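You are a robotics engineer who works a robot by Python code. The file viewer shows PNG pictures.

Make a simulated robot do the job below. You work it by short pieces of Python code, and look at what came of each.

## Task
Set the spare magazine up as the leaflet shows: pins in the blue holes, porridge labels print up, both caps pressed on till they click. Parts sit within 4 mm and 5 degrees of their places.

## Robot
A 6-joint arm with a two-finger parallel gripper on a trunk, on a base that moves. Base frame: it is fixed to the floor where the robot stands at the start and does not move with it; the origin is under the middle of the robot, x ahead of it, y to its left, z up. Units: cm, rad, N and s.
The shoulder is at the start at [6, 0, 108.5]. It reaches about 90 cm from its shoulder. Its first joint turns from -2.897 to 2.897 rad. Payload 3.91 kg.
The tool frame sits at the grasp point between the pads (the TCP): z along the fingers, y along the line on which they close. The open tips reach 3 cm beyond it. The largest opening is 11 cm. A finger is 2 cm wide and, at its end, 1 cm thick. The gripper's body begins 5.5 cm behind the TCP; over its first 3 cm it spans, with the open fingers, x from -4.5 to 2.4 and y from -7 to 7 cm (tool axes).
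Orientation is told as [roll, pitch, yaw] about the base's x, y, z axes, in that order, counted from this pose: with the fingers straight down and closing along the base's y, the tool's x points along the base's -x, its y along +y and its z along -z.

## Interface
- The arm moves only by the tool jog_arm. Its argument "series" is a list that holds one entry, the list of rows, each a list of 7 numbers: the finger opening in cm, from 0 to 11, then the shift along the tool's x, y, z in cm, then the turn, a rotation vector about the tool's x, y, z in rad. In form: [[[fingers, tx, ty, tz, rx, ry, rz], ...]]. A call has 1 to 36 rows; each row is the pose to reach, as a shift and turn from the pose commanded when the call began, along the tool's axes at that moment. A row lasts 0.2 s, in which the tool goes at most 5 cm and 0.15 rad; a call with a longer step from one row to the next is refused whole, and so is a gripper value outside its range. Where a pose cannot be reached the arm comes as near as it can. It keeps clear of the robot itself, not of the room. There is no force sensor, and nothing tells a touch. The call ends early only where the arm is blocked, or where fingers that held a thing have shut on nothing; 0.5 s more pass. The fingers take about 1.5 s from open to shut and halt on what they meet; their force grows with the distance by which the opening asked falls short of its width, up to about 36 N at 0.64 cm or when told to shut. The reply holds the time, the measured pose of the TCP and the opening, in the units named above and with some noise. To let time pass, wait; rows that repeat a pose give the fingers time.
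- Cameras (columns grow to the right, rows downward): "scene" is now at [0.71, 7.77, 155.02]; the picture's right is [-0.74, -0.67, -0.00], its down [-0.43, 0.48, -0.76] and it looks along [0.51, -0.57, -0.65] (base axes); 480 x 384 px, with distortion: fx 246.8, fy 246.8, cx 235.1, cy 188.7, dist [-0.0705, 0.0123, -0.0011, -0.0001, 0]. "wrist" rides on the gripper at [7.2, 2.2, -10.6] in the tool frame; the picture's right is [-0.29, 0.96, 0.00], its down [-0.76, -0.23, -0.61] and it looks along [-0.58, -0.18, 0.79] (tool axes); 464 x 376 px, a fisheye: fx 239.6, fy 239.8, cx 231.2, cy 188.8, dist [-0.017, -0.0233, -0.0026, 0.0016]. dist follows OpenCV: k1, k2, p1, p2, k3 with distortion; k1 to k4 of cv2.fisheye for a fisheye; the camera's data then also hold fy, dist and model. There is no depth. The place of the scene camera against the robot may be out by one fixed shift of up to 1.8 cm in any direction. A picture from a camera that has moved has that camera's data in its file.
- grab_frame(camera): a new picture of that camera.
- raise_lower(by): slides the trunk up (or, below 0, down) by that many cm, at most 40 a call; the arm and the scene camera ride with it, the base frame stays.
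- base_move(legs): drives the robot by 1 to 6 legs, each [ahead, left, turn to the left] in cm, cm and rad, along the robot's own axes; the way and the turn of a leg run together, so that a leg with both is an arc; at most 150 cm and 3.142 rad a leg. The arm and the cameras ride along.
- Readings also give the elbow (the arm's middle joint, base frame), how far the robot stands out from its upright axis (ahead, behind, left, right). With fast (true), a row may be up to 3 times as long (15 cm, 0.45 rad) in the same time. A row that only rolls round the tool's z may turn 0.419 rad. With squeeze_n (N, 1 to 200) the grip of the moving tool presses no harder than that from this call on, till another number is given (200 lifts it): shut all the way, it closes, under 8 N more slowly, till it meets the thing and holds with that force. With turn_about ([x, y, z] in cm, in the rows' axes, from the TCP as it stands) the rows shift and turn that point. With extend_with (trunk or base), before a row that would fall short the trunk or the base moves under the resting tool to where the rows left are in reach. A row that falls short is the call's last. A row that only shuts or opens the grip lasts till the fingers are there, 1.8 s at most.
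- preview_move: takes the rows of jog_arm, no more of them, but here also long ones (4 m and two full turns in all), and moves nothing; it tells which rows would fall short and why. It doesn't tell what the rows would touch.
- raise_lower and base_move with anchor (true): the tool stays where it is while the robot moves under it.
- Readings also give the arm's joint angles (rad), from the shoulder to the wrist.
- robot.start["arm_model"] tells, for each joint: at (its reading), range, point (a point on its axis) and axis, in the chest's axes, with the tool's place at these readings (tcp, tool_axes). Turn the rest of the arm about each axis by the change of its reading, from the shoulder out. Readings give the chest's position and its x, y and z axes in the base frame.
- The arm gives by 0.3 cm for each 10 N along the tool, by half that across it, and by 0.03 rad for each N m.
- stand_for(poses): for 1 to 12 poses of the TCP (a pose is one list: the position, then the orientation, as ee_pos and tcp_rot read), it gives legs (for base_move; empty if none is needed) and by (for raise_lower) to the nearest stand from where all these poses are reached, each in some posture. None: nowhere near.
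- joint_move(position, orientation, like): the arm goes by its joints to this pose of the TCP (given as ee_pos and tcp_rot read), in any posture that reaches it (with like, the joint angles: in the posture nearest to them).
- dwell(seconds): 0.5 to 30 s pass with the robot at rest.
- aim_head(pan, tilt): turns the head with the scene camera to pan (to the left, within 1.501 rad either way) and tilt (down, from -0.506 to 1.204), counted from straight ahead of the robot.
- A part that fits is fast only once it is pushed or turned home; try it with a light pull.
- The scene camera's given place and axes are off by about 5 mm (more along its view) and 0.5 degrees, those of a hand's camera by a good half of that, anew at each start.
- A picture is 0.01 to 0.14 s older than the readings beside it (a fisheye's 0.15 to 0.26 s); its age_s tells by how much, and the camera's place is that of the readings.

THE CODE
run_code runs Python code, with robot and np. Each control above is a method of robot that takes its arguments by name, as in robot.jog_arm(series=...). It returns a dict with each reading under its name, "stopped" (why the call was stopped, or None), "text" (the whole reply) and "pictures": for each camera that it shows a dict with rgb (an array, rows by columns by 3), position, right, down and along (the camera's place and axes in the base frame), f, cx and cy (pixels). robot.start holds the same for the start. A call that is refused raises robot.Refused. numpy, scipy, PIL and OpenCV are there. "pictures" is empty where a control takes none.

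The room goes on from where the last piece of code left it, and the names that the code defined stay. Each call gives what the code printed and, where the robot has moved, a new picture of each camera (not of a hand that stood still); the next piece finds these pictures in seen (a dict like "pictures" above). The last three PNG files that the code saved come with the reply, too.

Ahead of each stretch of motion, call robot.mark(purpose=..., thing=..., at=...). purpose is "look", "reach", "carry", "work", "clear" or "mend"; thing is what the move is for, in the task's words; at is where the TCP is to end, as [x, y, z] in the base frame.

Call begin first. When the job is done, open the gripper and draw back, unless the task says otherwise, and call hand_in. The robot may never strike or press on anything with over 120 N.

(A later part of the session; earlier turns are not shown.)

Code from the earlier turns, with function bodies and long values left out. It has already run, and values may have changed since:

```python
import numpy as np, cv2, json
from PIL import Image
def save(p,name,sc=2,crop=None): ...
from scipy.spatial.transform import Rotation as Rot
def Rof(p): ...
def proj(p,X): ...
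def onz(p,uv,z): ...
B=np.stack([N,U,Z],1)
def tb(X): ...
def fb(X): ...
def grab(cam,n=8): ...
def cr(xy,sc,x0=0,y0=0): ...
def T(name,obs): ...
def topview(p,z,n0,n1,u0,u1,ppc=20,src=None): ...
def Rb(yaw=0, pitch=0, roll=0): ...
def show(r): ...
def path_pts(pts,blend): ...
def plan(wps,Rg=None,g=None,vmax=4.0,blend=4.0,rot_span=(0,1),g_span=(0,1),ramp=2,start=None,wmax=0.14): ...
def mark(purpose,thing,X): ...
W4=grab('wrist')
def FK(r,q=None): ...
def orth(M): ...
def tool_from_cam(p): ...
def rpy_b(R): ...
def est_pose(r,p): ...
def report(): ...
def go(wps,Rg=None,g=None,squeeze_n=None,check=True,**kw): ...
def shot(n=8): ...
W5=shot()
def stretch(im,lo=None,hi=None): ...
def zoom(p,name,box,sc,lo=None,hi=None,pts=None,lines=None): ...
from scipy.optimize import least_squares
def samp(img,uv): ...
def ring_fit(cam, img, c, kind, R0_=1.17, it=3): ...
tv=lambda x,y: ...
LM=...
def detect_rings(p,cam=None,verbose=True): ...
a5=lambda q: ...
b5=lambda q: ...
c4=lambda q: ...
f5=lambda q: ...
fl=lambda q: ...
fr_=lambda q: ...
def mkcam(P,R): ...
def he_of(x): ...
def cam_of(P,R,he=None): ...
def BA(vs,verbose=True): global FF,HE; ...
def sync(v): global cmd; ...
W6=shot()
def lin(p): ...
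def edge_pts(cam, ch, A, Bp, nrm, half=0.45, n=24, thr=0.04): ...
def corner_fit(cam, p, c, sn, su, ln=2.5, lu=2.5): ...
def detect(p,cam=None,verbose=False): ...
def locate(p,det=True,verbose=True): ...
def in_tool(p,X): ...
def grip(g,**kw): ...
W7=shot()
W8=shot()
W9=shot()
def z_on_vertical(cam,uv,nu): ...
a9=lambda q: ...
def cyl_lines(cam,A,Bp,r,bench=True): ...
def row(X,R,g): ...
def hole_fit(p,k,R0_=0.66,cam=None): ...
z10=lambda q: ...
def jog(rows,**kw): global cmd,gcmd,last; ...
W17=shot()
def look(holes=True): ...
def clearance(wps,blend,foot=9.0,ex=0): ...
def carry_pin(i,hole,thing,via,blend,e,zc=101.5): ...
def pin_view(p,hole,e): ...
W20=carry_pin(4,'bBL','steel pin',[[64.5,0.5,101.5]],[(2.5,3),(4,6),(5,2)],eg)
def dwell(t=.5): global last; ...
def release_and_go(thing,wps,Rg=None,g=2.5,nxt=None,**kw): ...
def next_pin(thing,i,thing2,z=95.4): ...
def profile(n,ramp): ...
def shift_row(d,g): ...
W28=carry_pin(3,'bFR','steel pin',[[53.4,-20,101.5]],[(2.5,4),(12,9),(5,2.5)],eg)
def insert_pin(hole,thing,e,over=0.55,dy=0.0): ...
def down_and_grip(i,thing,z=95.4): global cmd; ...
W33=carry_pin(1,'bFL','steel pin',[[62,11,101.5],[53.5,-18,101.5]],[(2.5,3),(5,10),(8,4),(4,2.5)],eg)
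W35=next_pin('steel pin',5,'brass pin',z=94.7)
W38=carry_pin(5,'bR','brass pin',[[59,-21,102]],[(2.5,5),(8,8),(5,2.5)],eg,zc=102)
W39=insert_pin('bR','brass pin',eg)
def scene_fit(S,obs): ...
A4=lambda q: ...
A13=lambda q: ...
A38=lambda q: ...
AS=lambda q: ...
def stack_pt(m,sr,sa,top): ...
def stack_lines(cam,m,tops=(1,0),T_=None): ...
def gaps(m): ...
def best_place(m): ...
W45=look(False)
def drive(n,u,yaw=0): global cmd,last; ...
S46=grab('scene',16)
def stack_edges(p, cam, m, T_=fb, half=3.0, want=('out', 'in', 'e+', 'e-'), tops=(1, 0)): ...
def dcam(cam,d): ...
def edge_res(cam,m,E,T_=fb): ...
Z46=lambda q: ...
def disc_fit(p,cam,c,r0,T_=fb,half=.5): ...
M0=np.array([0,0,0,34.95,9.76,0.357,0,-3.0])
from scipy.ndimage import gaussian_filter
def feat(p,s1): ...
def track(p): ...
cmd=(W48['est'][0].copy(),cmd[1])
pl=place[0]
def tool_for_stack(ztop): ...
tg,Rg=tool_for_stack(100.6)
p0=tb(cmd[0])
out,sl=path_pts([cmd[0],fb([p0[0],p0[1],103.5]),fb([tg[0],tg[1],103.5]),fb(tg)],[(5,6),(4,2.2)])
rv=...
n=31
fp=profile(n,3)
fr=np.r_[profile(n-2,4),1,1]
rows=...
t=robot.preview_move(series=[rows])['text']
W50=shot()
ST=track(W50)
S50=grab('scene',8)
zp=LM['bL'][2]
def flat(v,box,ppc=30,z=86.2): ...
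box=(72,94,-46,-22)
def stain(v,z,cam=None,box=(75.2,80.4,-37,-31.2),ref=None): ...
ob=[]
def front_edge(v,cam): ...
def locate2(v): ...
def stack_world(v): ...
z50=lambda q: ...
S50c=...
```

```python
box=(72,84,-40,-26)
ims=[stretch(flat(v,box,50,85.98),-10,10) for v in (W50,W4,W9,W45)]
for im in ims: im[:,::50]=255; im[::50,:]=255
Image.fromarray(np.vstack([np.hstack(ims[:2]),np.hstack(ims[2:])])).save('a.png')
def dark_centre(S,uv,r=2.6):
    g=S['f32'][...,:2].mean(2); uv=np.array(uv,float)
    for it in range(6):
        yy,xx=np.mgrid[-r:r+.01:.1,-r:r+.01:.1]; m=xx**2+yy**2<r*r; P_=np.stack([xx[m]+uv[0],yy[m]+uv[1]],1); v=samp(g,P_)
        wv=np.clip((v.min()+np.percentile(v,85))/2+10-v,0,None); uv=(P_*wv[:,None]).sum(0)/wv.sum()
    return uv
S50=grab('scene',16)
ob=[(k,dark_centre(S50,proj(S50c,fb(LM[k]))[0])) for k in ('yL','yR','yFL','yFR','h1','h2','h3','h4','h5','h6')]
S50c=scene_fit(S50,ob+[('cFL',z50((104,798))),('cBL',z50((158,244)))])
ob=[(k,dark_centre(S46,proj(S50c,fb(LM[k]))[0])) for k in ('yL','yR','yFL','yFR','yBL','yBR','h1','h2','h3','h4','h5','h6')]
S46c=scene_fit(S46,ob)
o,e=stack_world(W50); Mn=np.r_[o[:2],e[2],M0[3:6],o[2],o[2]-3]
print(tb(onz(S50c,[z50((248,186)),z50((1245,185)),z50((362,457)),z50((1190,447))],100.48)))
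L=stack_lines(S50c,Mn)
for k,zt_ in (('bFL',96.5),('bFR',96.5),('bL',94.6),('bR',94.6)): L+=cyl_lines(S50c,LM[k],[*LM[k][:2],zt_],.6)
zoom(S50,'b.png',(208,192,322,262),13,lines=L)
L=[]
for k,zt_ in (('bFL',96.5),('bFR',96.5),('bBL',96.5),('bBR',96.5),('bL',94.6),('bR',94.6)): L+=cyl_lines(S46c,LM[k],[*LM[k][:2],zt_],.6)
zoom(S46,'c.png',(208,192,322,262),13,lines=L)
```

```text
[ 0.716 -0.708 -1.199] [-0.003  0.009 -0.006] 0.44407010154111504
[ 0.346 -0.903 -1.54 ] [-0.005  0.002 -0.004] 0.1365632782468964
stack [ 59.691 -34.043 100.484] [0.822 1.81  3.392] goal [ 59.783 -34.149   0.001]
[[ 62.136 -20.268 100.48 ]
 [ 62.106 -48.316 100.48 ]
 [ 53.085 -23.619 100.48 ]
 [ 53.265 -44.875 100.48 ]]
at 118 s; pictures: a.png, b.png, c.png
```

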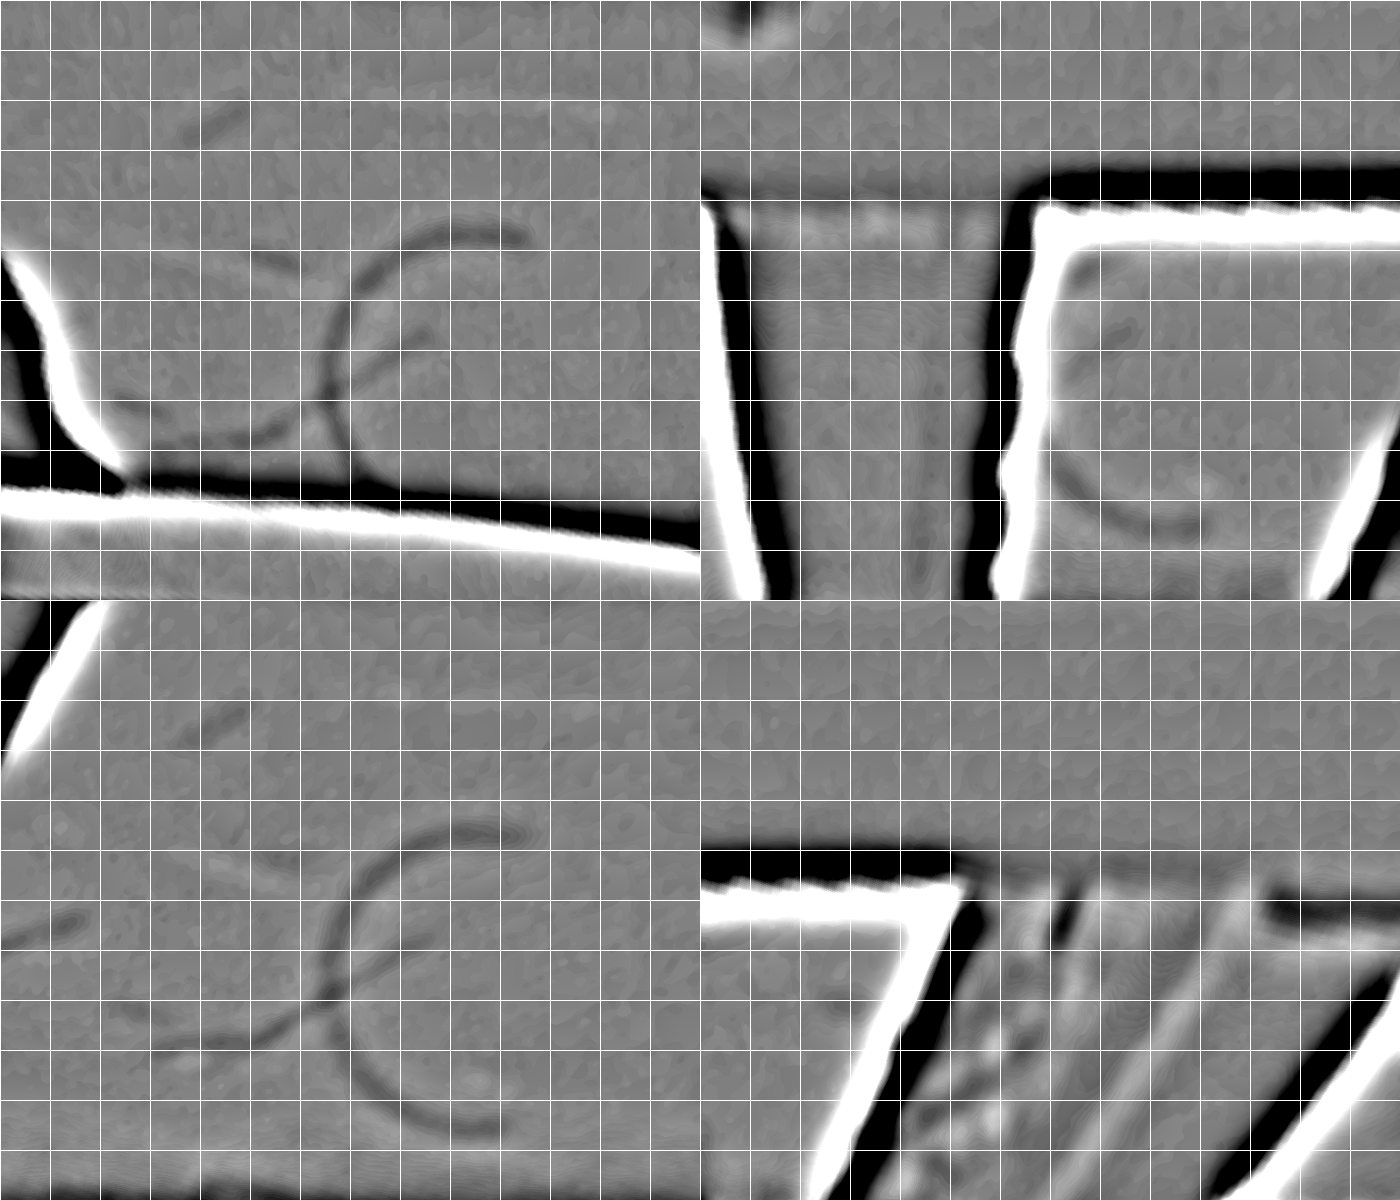

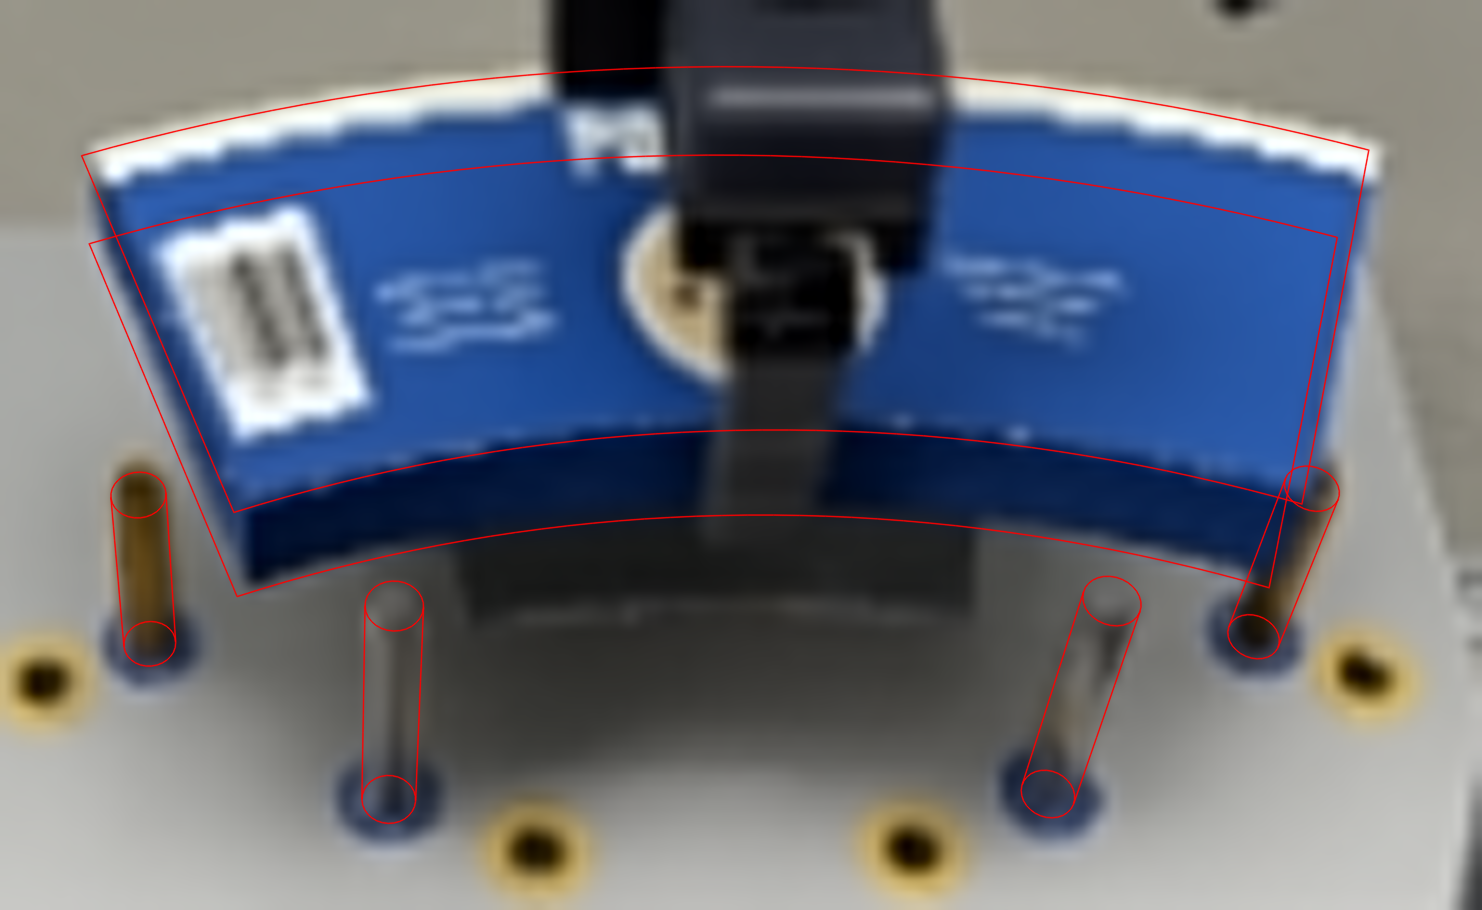

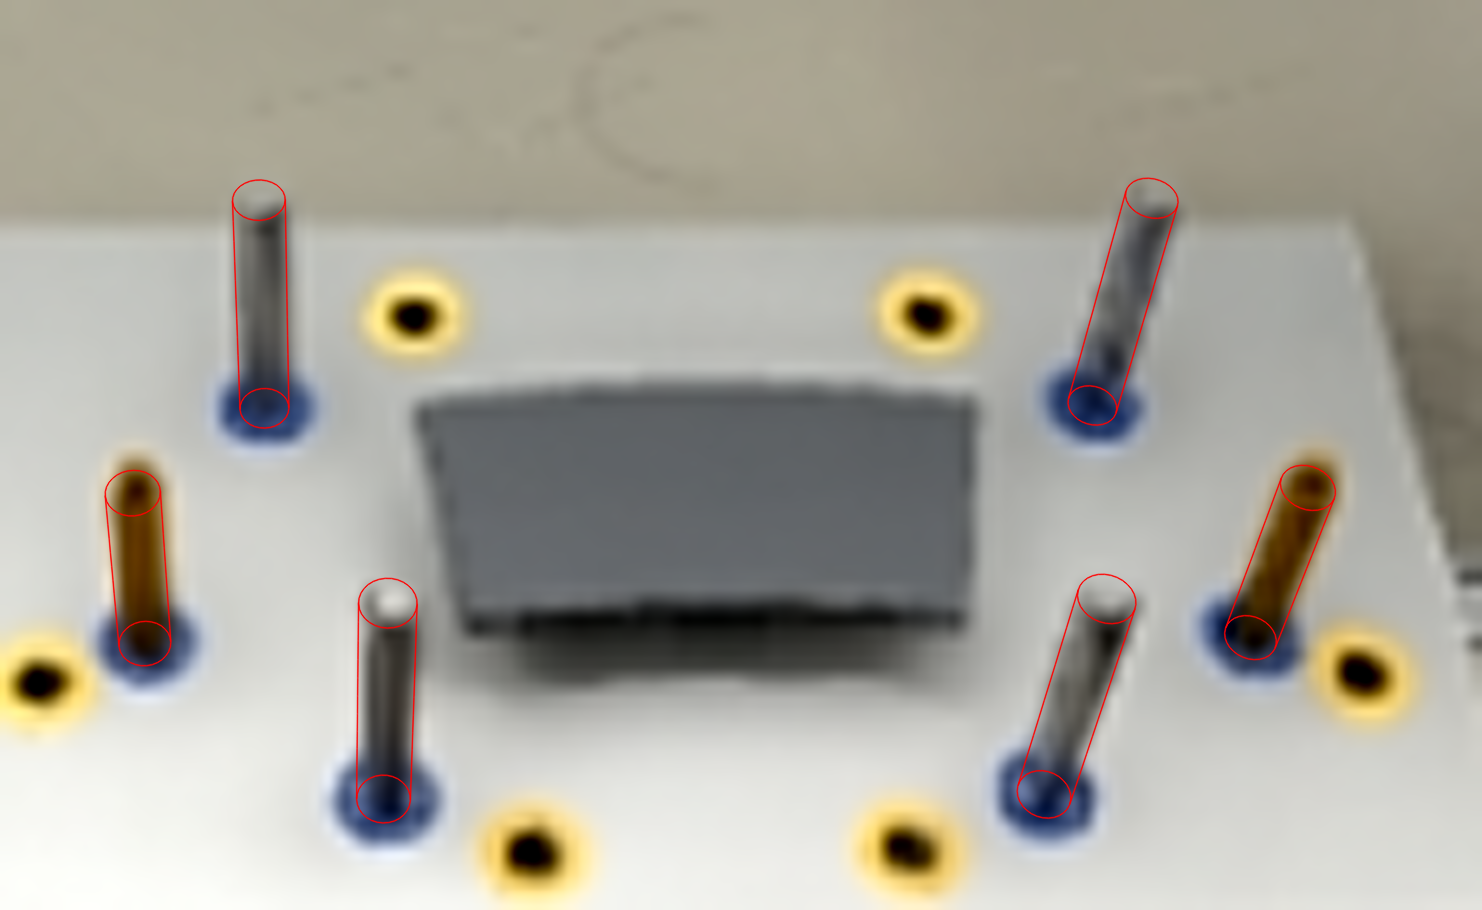

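```python
def stack_look():
    global ST
    v=shot(); v['prior']=est_pose(v['r'],v); v['cam']=cam_of(*v['prior']); ST=track(v)
    c,sc,uv=stain(v,85.9,box=(76.4,80.4,-37,-31.2)); print('stain score',sc); v['obs']={'stain':(uv,.3)}
    try: locate2(v)
    except Exception as ex: print('no edge',ex); v['est']=v['prior']
    o,e=stack_world(v)
    S=grab('scene',12); ob=[(k,dark_centre(S,proj(S50c,fb(LM[k]))[0])) for k in ('yL','yR','yFL','yFR','h1','h2','h3','h4','h5','h6')]
    Sc=scene_fit(S,ob); v['S']=S; v['Sc']=Sc
    L=stack_lines(Sc,np.r_[o[:2],e[2],M0[3:6],o[2],o[2]-3])
    for k,zt_ in (('bFL',96.5),('bFR',96.5),('bL',94.6),('bR',94.6)): L+=cyl_lines(Sc,LM[k],[*LM[k][:2],zt_],.6)
    zoom(S,'b.png',(208,192,322,262),13,lines=L); zoom(S,'c.png',(208,192,322,262),13); return v
go([tb(cmd[0])+[.04,0,-.6]],Rot.from_rotvec([0,0,-.002]).as_matrix()@cmd[1],vmax=.3,ramp=1)
W51=stack_look()
```

```text
5 rows
t 119.1 tcp(n,u,z) [ 59.829 -34.03   99.98 ] rpy [-0.003, 0.001, 1.575] grip 9.73 q [-0.145, 0.504, 0.0, 1.66, 0.0, 0.974, -1.429] base [ 12.879 -40.018] -0.001 chest z 108.48 stopped None
cmd   [ 59.791 -34.091 100.037] [  -2.9    0.4 1571.4]
read  [ 59.829 -34.03   99.98 ] [  -3.    1. 1575.]
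fk    [ 59.917 -33.995 100.001] [  -2.6    0.1 1574. ]
cam   [ 59.92  -34.103  99.997] [  -2.4   -0.3 1575. ]
stack in tool [ 0.062 -0.03   0.035] moved [0.128 0.12  0.009] [-9.782 -1.552 -0.1  ] rms 0.0134 0.072
stain score 0.9579499
vis [ 59.806 -34.015  99.952] [  -2.353    0.149 1574.957] [ 0.451 -0.084 -0.784  0.759 -0.509  0.254  0.222  0.29 ]
stack [ 59.836 -34.077  99.917] [0.987 0.789 3.112] goal [ 59.783 -34.149   0.001]
[ 0.373 -0.771 -1.467] [-0.005  0.004 -0.005] 0.1366390646543323
at 119 s; pictures: scene, wrist, b.png, c.png
```

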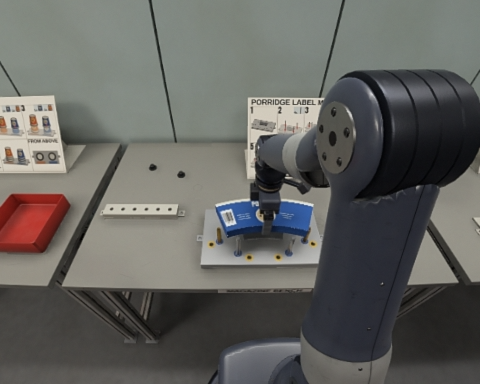

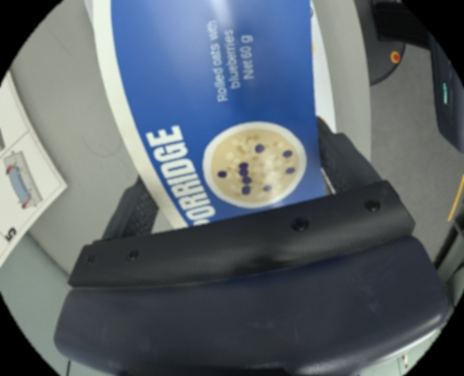

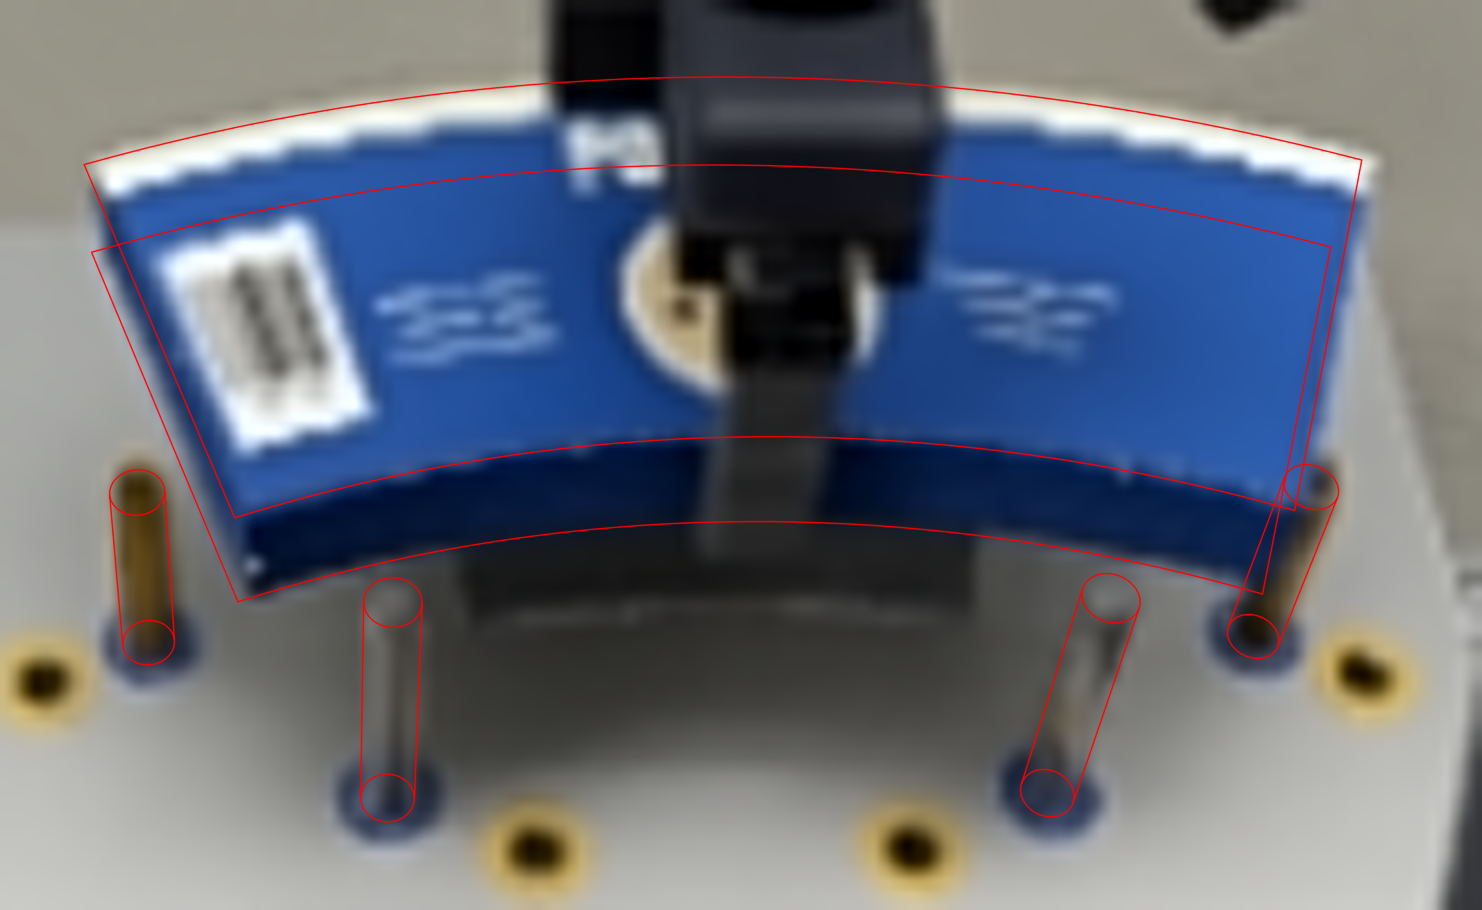

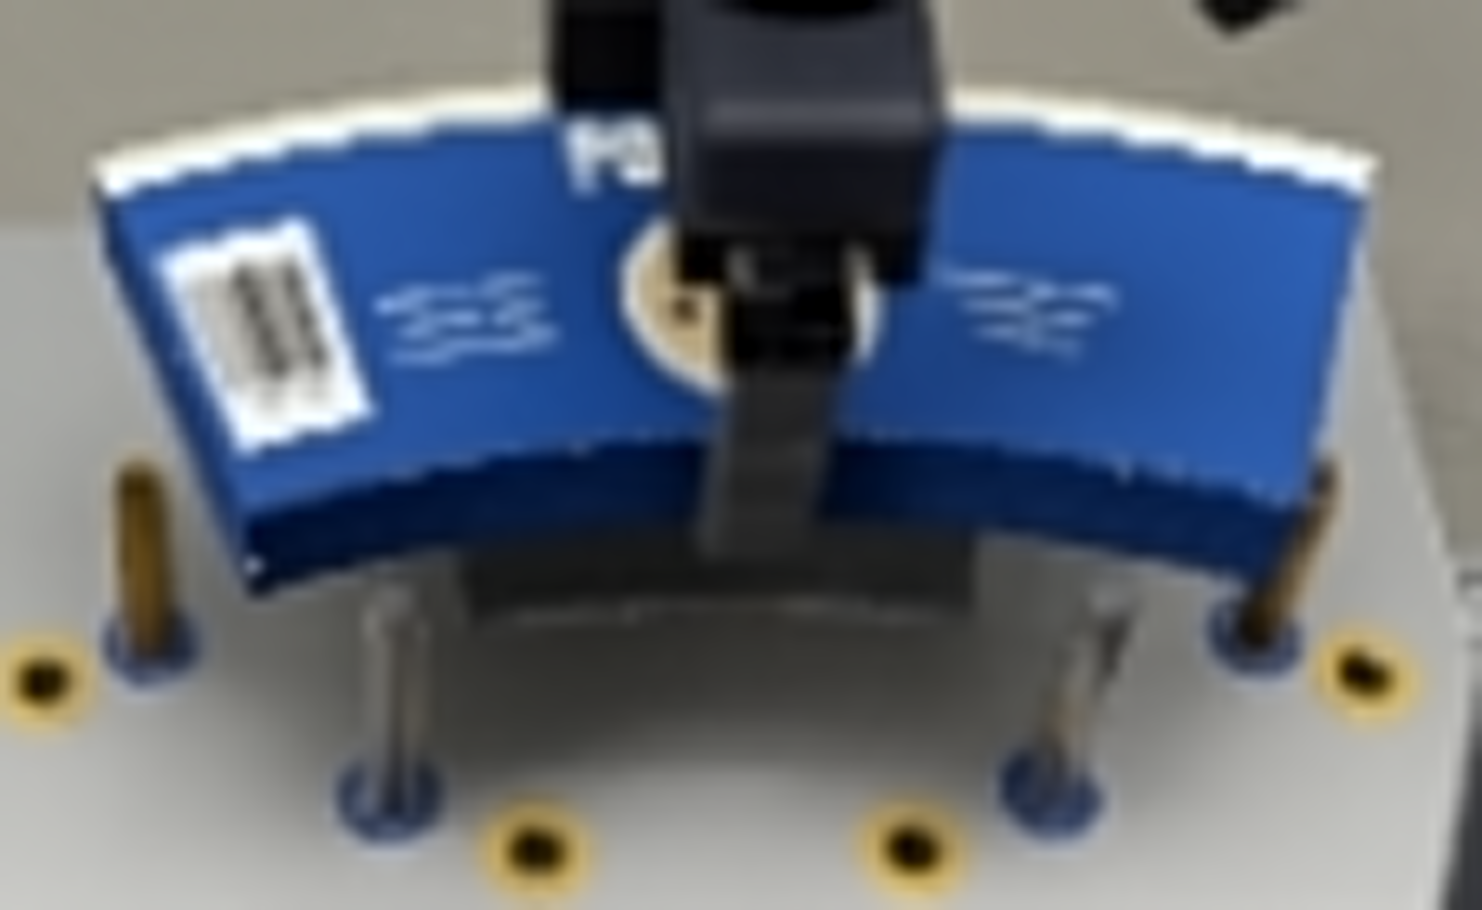

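```python
v=W51; S=v['S']; Sc=v['Sc']; Y=lambda S:((np.clip(S['f32'],0,255)/255)**2.2)@[.3,.59,.11]
def u_profile(S,Sc,n,z,u0,u1,dn=0,dz=0,k=7):
    us=np.arange(u0,u1,.01); t=np.linspace(-1,1,k)[:,None]
    X=np.stack([n+dn*t+0*us,us+0*t,z+dz*t+0*us],-1); return us,samp(Y(S),proj(Sc,fb(X.reshape(-1,3))).reshape(k,-1,2)).mean(0)
def edge_u(*a,**k):
    us,p=u_profile(*a,**k); g=np.gradient(p); j=abs(g).argmax(); return round(float(us[j]),2)
o,e=stack_world(v)
a,b=edge_u(S,Sc,o[0]-1.35,o[2],-32.2,-30.8,dn=.4),edge_u(S,Sc,o[0]-1.35,o[2],-37.6,-36.7,dn=.4); print('logo',a,b,(a+b)/2)
a,b=edge_u(S,Sc,53.9,98.2,-33.6,-32.5,dz=.6),edge_u(S,Sc,53.9,98.2,-35.6,-34.5,dz=.6); print('finger',a,b,(a+b)/2,'tcp',tb(v['est'][0]))
# stack ends, in angle about the arc's centre
def end_angle(S,Sc,m,sg,top,r0,r1):
    an=np.arange(.325,.39,.0002)*sg; rr=np.linspace(r0,r1,25)[:,None]; X=stack_pt(m,rr,an/m[5],top)
    p=samp(Y(S),proj(Sc,fb(X.reshape(-1,3))).reshape(25,-1,2)).mean(0); return an[abs(np.gradient(p)).argmax()]
m=np.r_[o[:2],e[2],M0[3:6],o[2],o[2]-3]
for nm,args in (('left bottom',(1,0,-.8,.7)),('right top',(-1,1,-.6,.3)),('left stripe',(1,1,.82,.93)),('right stripe',(-1,1,.82,.93))): print(nm,end_angle(S,Sc,m,*args))
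for k in ('bL','bR','bBL','bBR'):
    h=LM[k]
    for z in (90.3,93.3) if k in('bL','bR') else (90.3,93.8):
        a,b=edge_u(S46,S46c,h[0],z,h[1]+.25,h[1]+1,dz=.8),edge_u(S46,S46c,h[0],z,h[1]-1,h[1]-.25,dz=.8); print(k,z,round((a+b)/2-h[1],2),round(a-b,2))
Image.fromarray(np.vstack([topview(dict(Sc,f32=S['f32']),o[2],50,66,-52,-16,38),topview(dict(v['cam'],f32=v['f32']),o[2],50,66,-52,-16,38)])).save('a.png')
```

```text
stack [ 59.836 -34.077  99.917] [0.987 0.789 3.112] goal [ 59.783 -34.149   0.001]
logo -31.58 -36.83 -34.205
finger -32.95 -35.15 -34.05 tcp [ 59.806 -34.015  99.952]
left bottom 0.325
right top -0.3631999999999958
left stripe 0.35099999999999715
right stripe -0.361399999999996
bL 90.3 -0.1 1.3
bL 93.3 -0.12 1.14
bR 90.3 -0.02 1.35
bR 93.3 -0.05 1.31
bBL 90.3 -0.08 1.42
bBL 93.8 -0.02 1.28
bBR 90.3 0.01 1.45
bBR 93.8 -0.03 1.36
at 119 s; pictures: a.png
```

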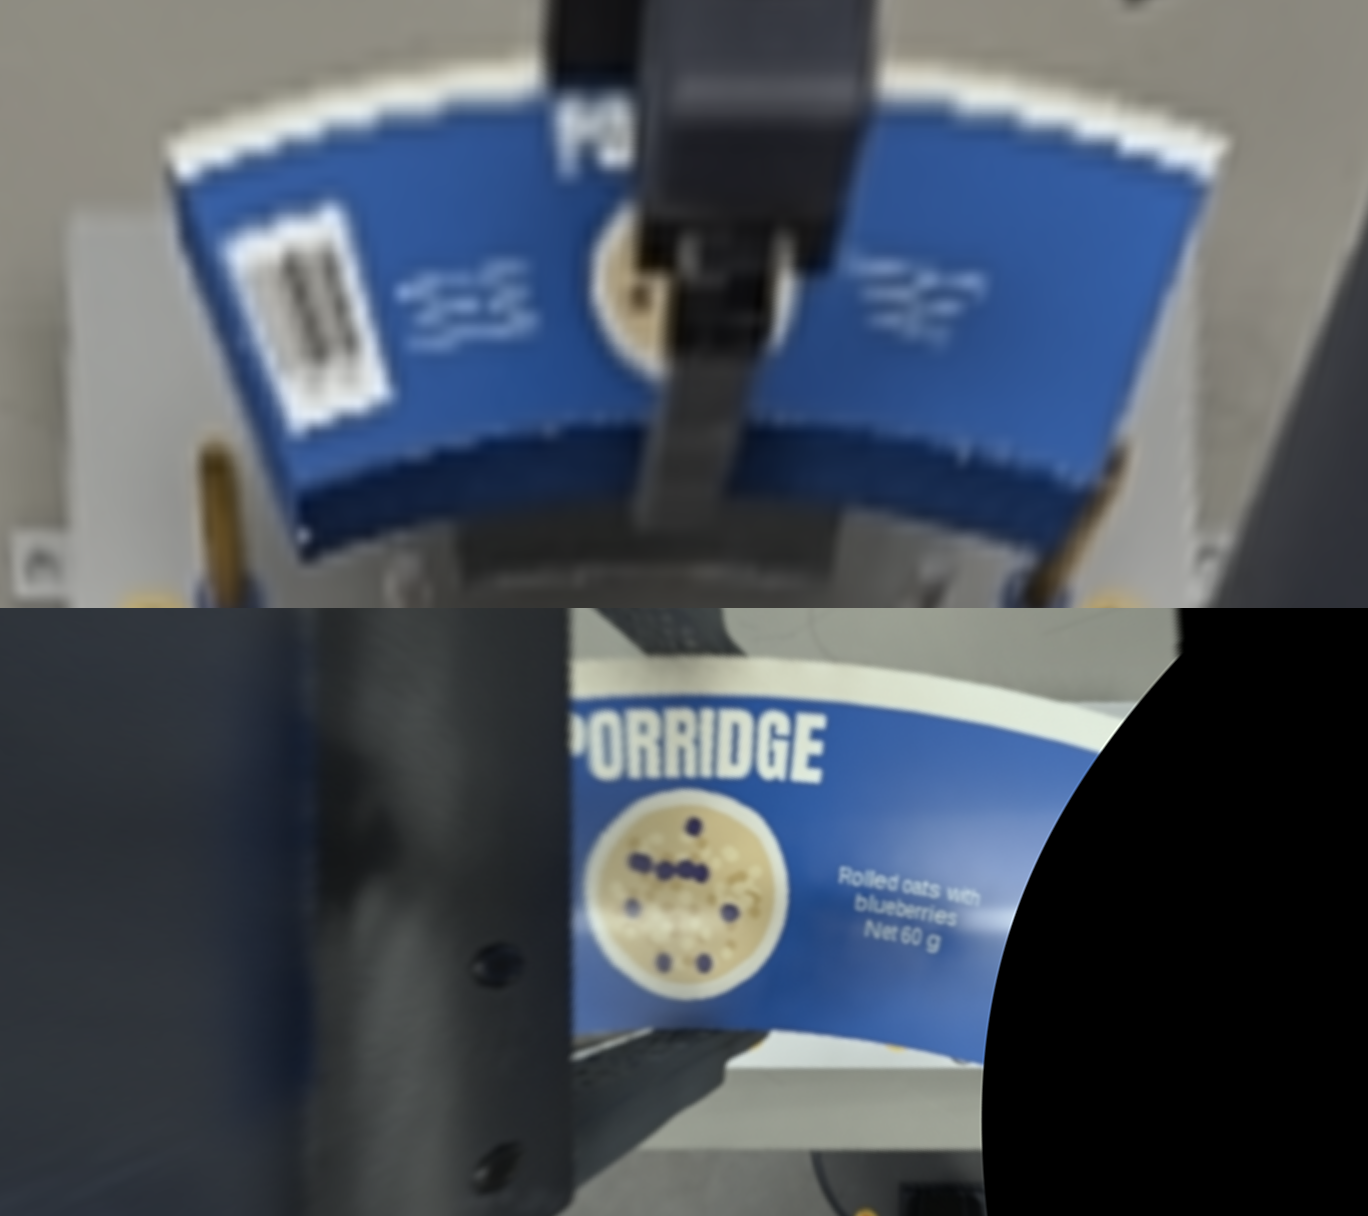

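```python
go([tb(cmd[0])+[-.05,0,-.3],tb(cmd[0])+[-.05,0,-1.3]],vmax=.45,ramp=1,blend=.1)
W52=stack_look()
```

```text
6 rows
t 120.7 tcp(n,u,z) [ 59.861 -34.191  98.47 ] rpy [-0.001, 0.001, 1.575] grip 9.73 q [-0.143, 0.529, 0.0, 1.672, 0.0, 0.937, -1.433] base [ 12.879 -40.018] -0.001 chest z 108.48 stopped None
cmd   [ 59.741 -34.091  98.737] [  -2.9    0.4 1571.4]
read  [ 59.861 -34.191  98.47 ] [  -1.    1. 1575.]
fk    [ 59.954 -34.083  98.658] [  -2.5    0.1 1576. ]
cam   [ 59.9   -34.145  98.619] [  -3.    -0.3 1573.7]
stack in tool [ 0.062 -0.03   0.034] moved [0.128 0.12  0.009] [-9.719 -1.359  0.053] rms 0.0135 0.072
stain score 0.95692
vis [ 59.748 -34.07   98.645] [  -1.856    0.207 1574.911] [ 0.235  0.29  -1.398  1.64   0.786  0.198  0.25   0.015]
stack [ 59.778 -34.132  98.611] [0.735 1.223 2.914] goal [ 59.783 -34.149   0.001]
[ 0.381 -0.802 -1.48 ] [-0.005  0.004 -0.005] 0.12307859525947151
at 121 s; pictures: scene, wrist, b.png, c.png
```

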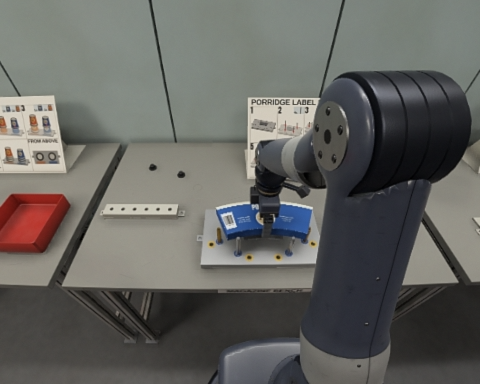

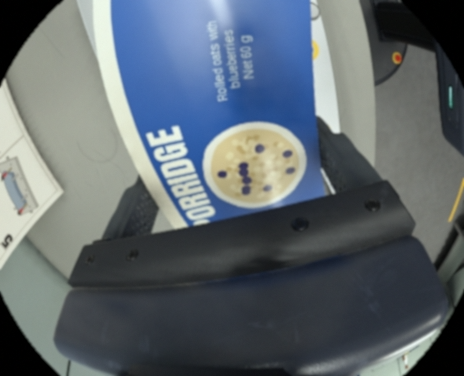

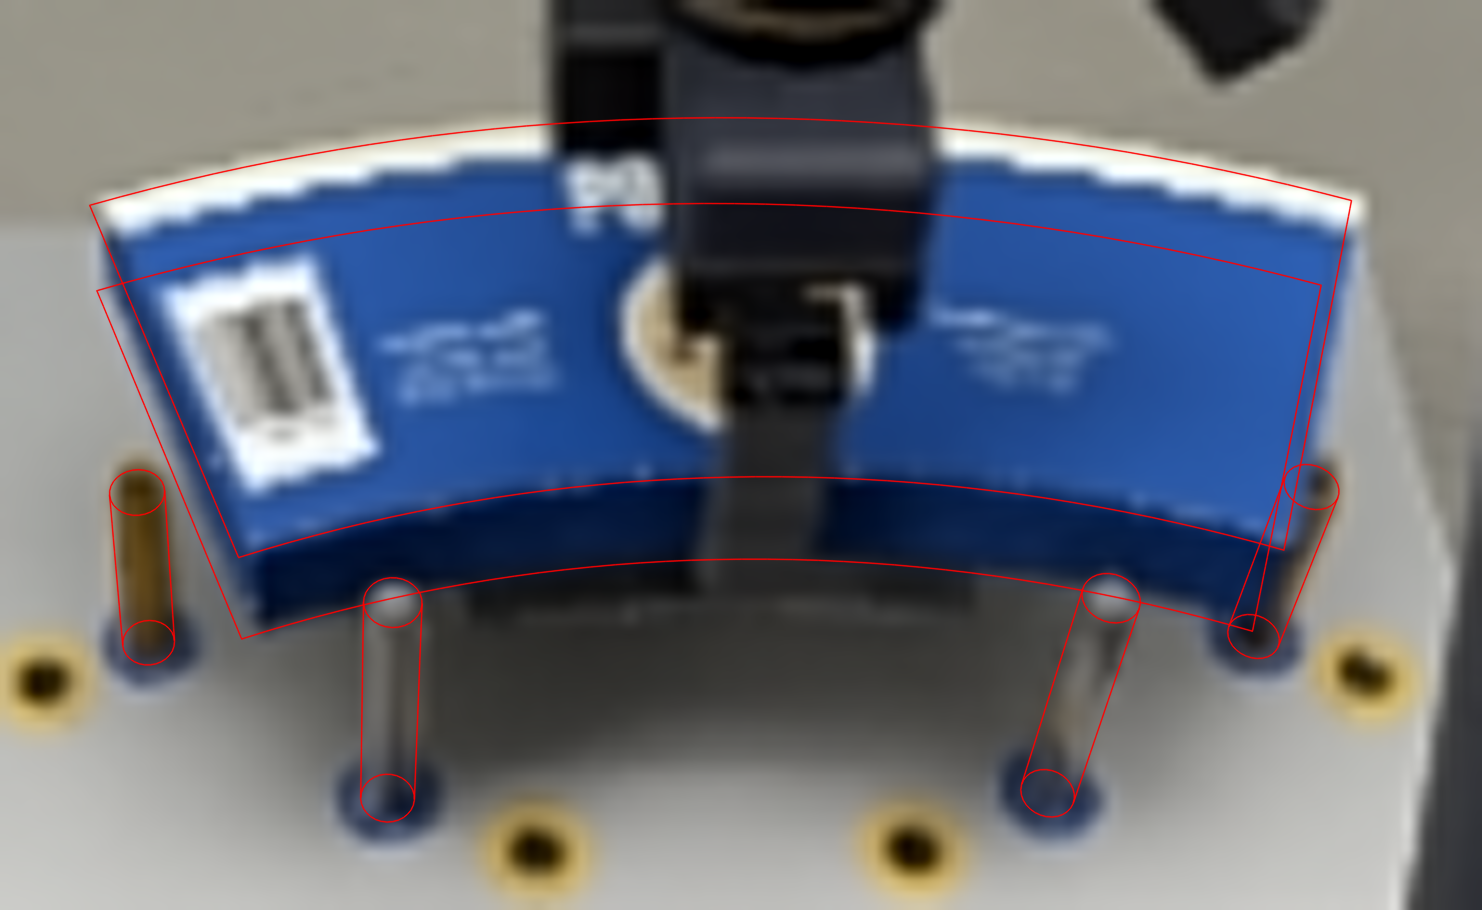

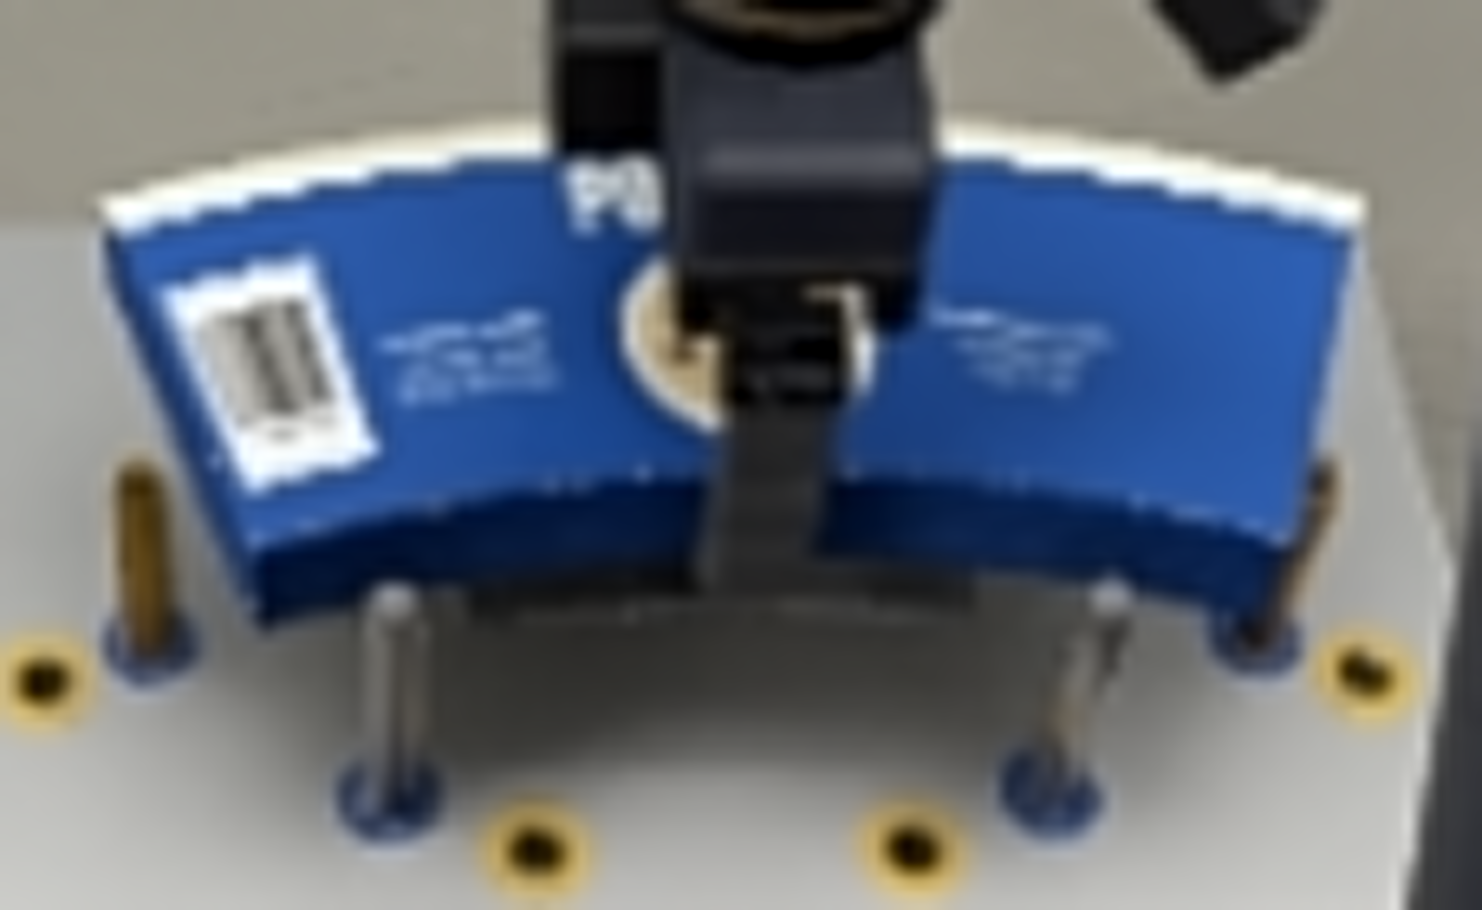

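```python
go([tb(cmd[0])+[0,.08,-.3],tb(cmd[0])+[0,.08,-1.7]],vmax=.5,ramp=1,blend=.1)
W53=stack_look()
```

```text
6 rows
t 122.2 tcp(n,u,z) [ 59.706 -33.911  97.01 ] rpy [-0.001, 0.001, 1.575] grip 9.73 q [-0.147, 0.56, 0.0, 1.689, 0.0, 0.888, -1.428] base [ 12.879 -40.018] -0.001 chest z 108.48 stopped None
cmd   [ 59.741 -34.011  97.037] [  -2.9    0.4 1571.4]
read  [ 59.706 -33.911  97.01 ] [  -1.    1. 1575.]
fk    [ 59.863 -33.921  96.961] [  -3.5   -0.  1575. ]
cam   [ 59.682 -34.103  97.036] [  -2.2   -0.1 1575.6]
stack in tool [ 0.062 -0.03   0.035] moved [0.128 0.12  0.01 ] [-9.771 -1.488 -0.041] rms 0.0135 0.072
stain score 0.949123
vis [ 59.726 -34.023  96.954] [  -2.067    0.333 1575.138] [ 0.091 -0.317 -0.518 -0.372 -0.6    0.023  0.169 -0.057]
stack [ 59.756 -34.085  96.92 ] [0.737 1.063 3.234] goal [ 59.783 -34.149   0.001]
[ 0.443 -1.498 -2.155] [ 0.    -0.004  0.   ] 0.37486210311277546
at 122 s; pictures: scene, wrist, b.png, c.png
```

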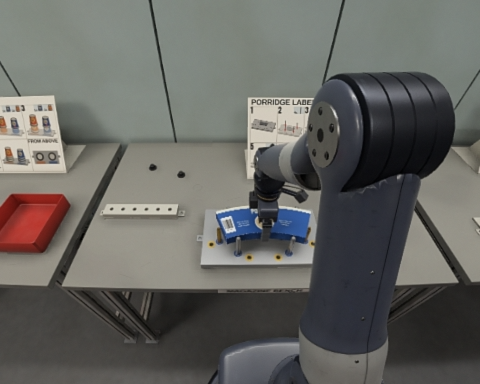

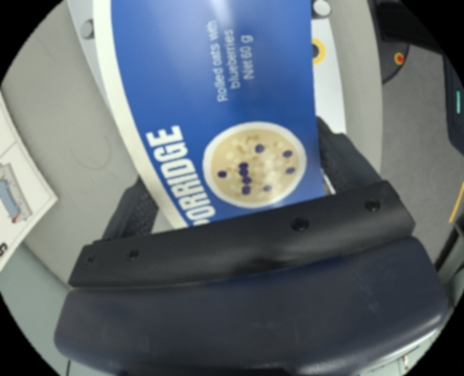

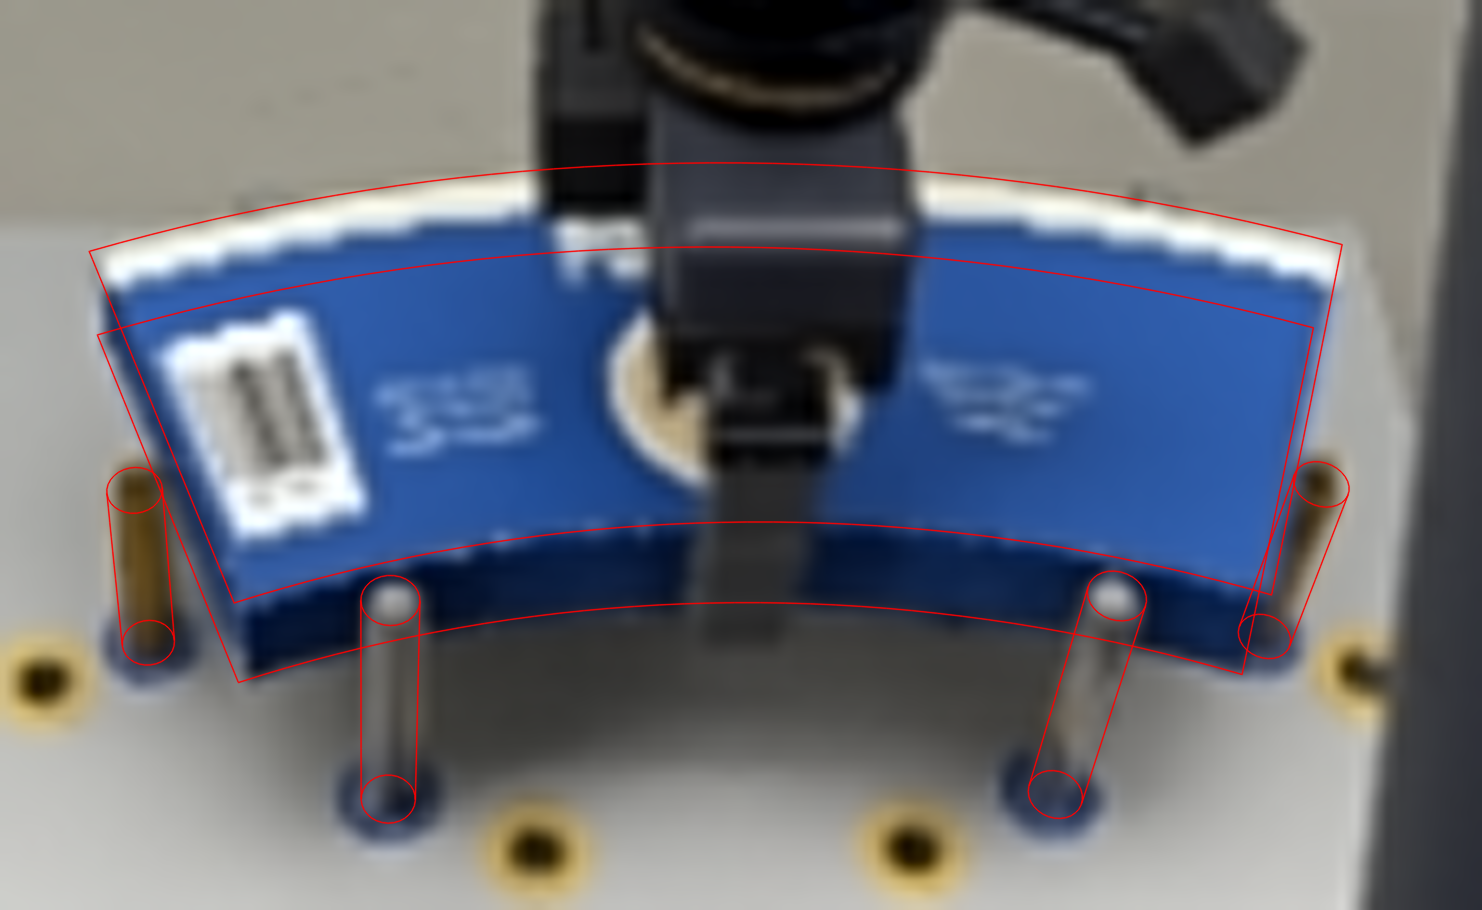

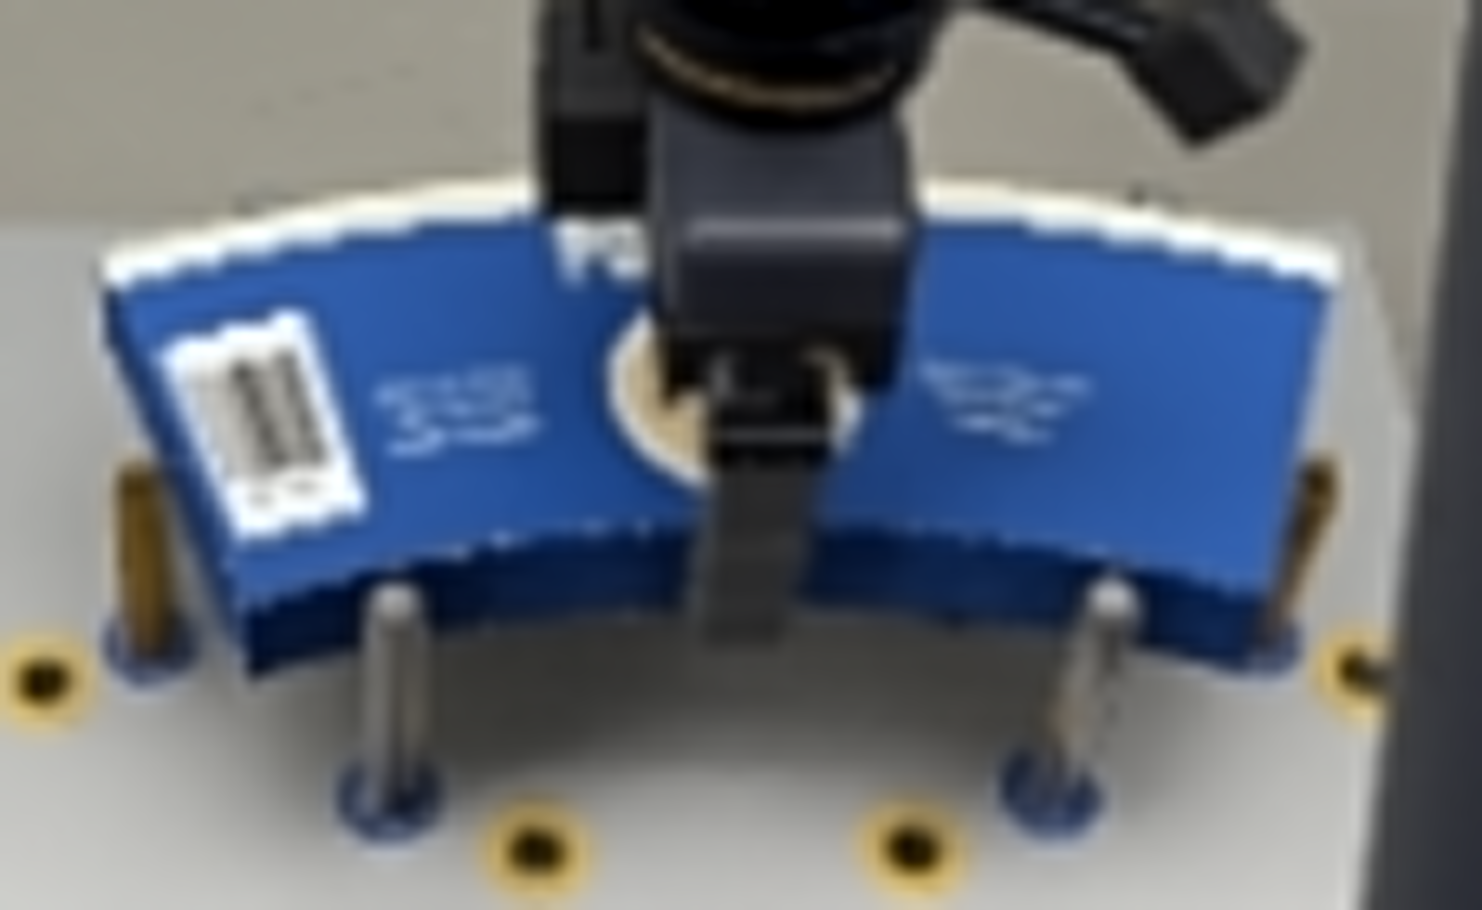

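```python
go([tb(cmd[0])+[0,0,-2.8]],vmax=.8,ramp=1)
W54=stack_look(); save(W54,'b.png',3)
```

```text
6 rows
t 123.5 tcp(n,u,z) [ 59.812 -33.949  94.49 ] rpy [-0.001, 0.001, 1.575] grip 9.73 q [-0.145, 0.611, 0.0, 1.703, 0.002, 0.824, -1.431] base [ 12.87  -40.022] -0.001 chest z 108.5 stopped None
cmd   [ 59.741 -34.011  94.237] [  -2.9    0.4 1571.4]
read  [ 59.812 -33.949  94.49 ] [  -1.    1. 1575.]
fk    [ 59.867 -33.993  94.574] [  -2.7   -1.5 1574.5]
cam   [ 59.751 -34.082  94.577] [  -2.5   -1.7 1576.8]
stack in tool [ 0.062 -0.029  0.033] moved [0.127 0.121 0.007] [-9.617 -0.585  0.1  ] rms 0.0138 0.072
stain score 0.96075594
vis [ 59.739 -34.038  94.533] [  -1.843   -0.696 1575.406] [ 0.078 -0.219 -0.96   0.04  -0.182  0.073  0.197 -0.033]
stack [ 59.769 -34.1    94.5  ] [0.863 1.133 3.363] goal [ 59.783 -34.149   0.001]
[ 0.577 -2.217 -2.738] [ 0.007 -0.01   0.005] 0.7910062460510972
at 124 s; pictures: scene, wrist, c.png, b.png
```

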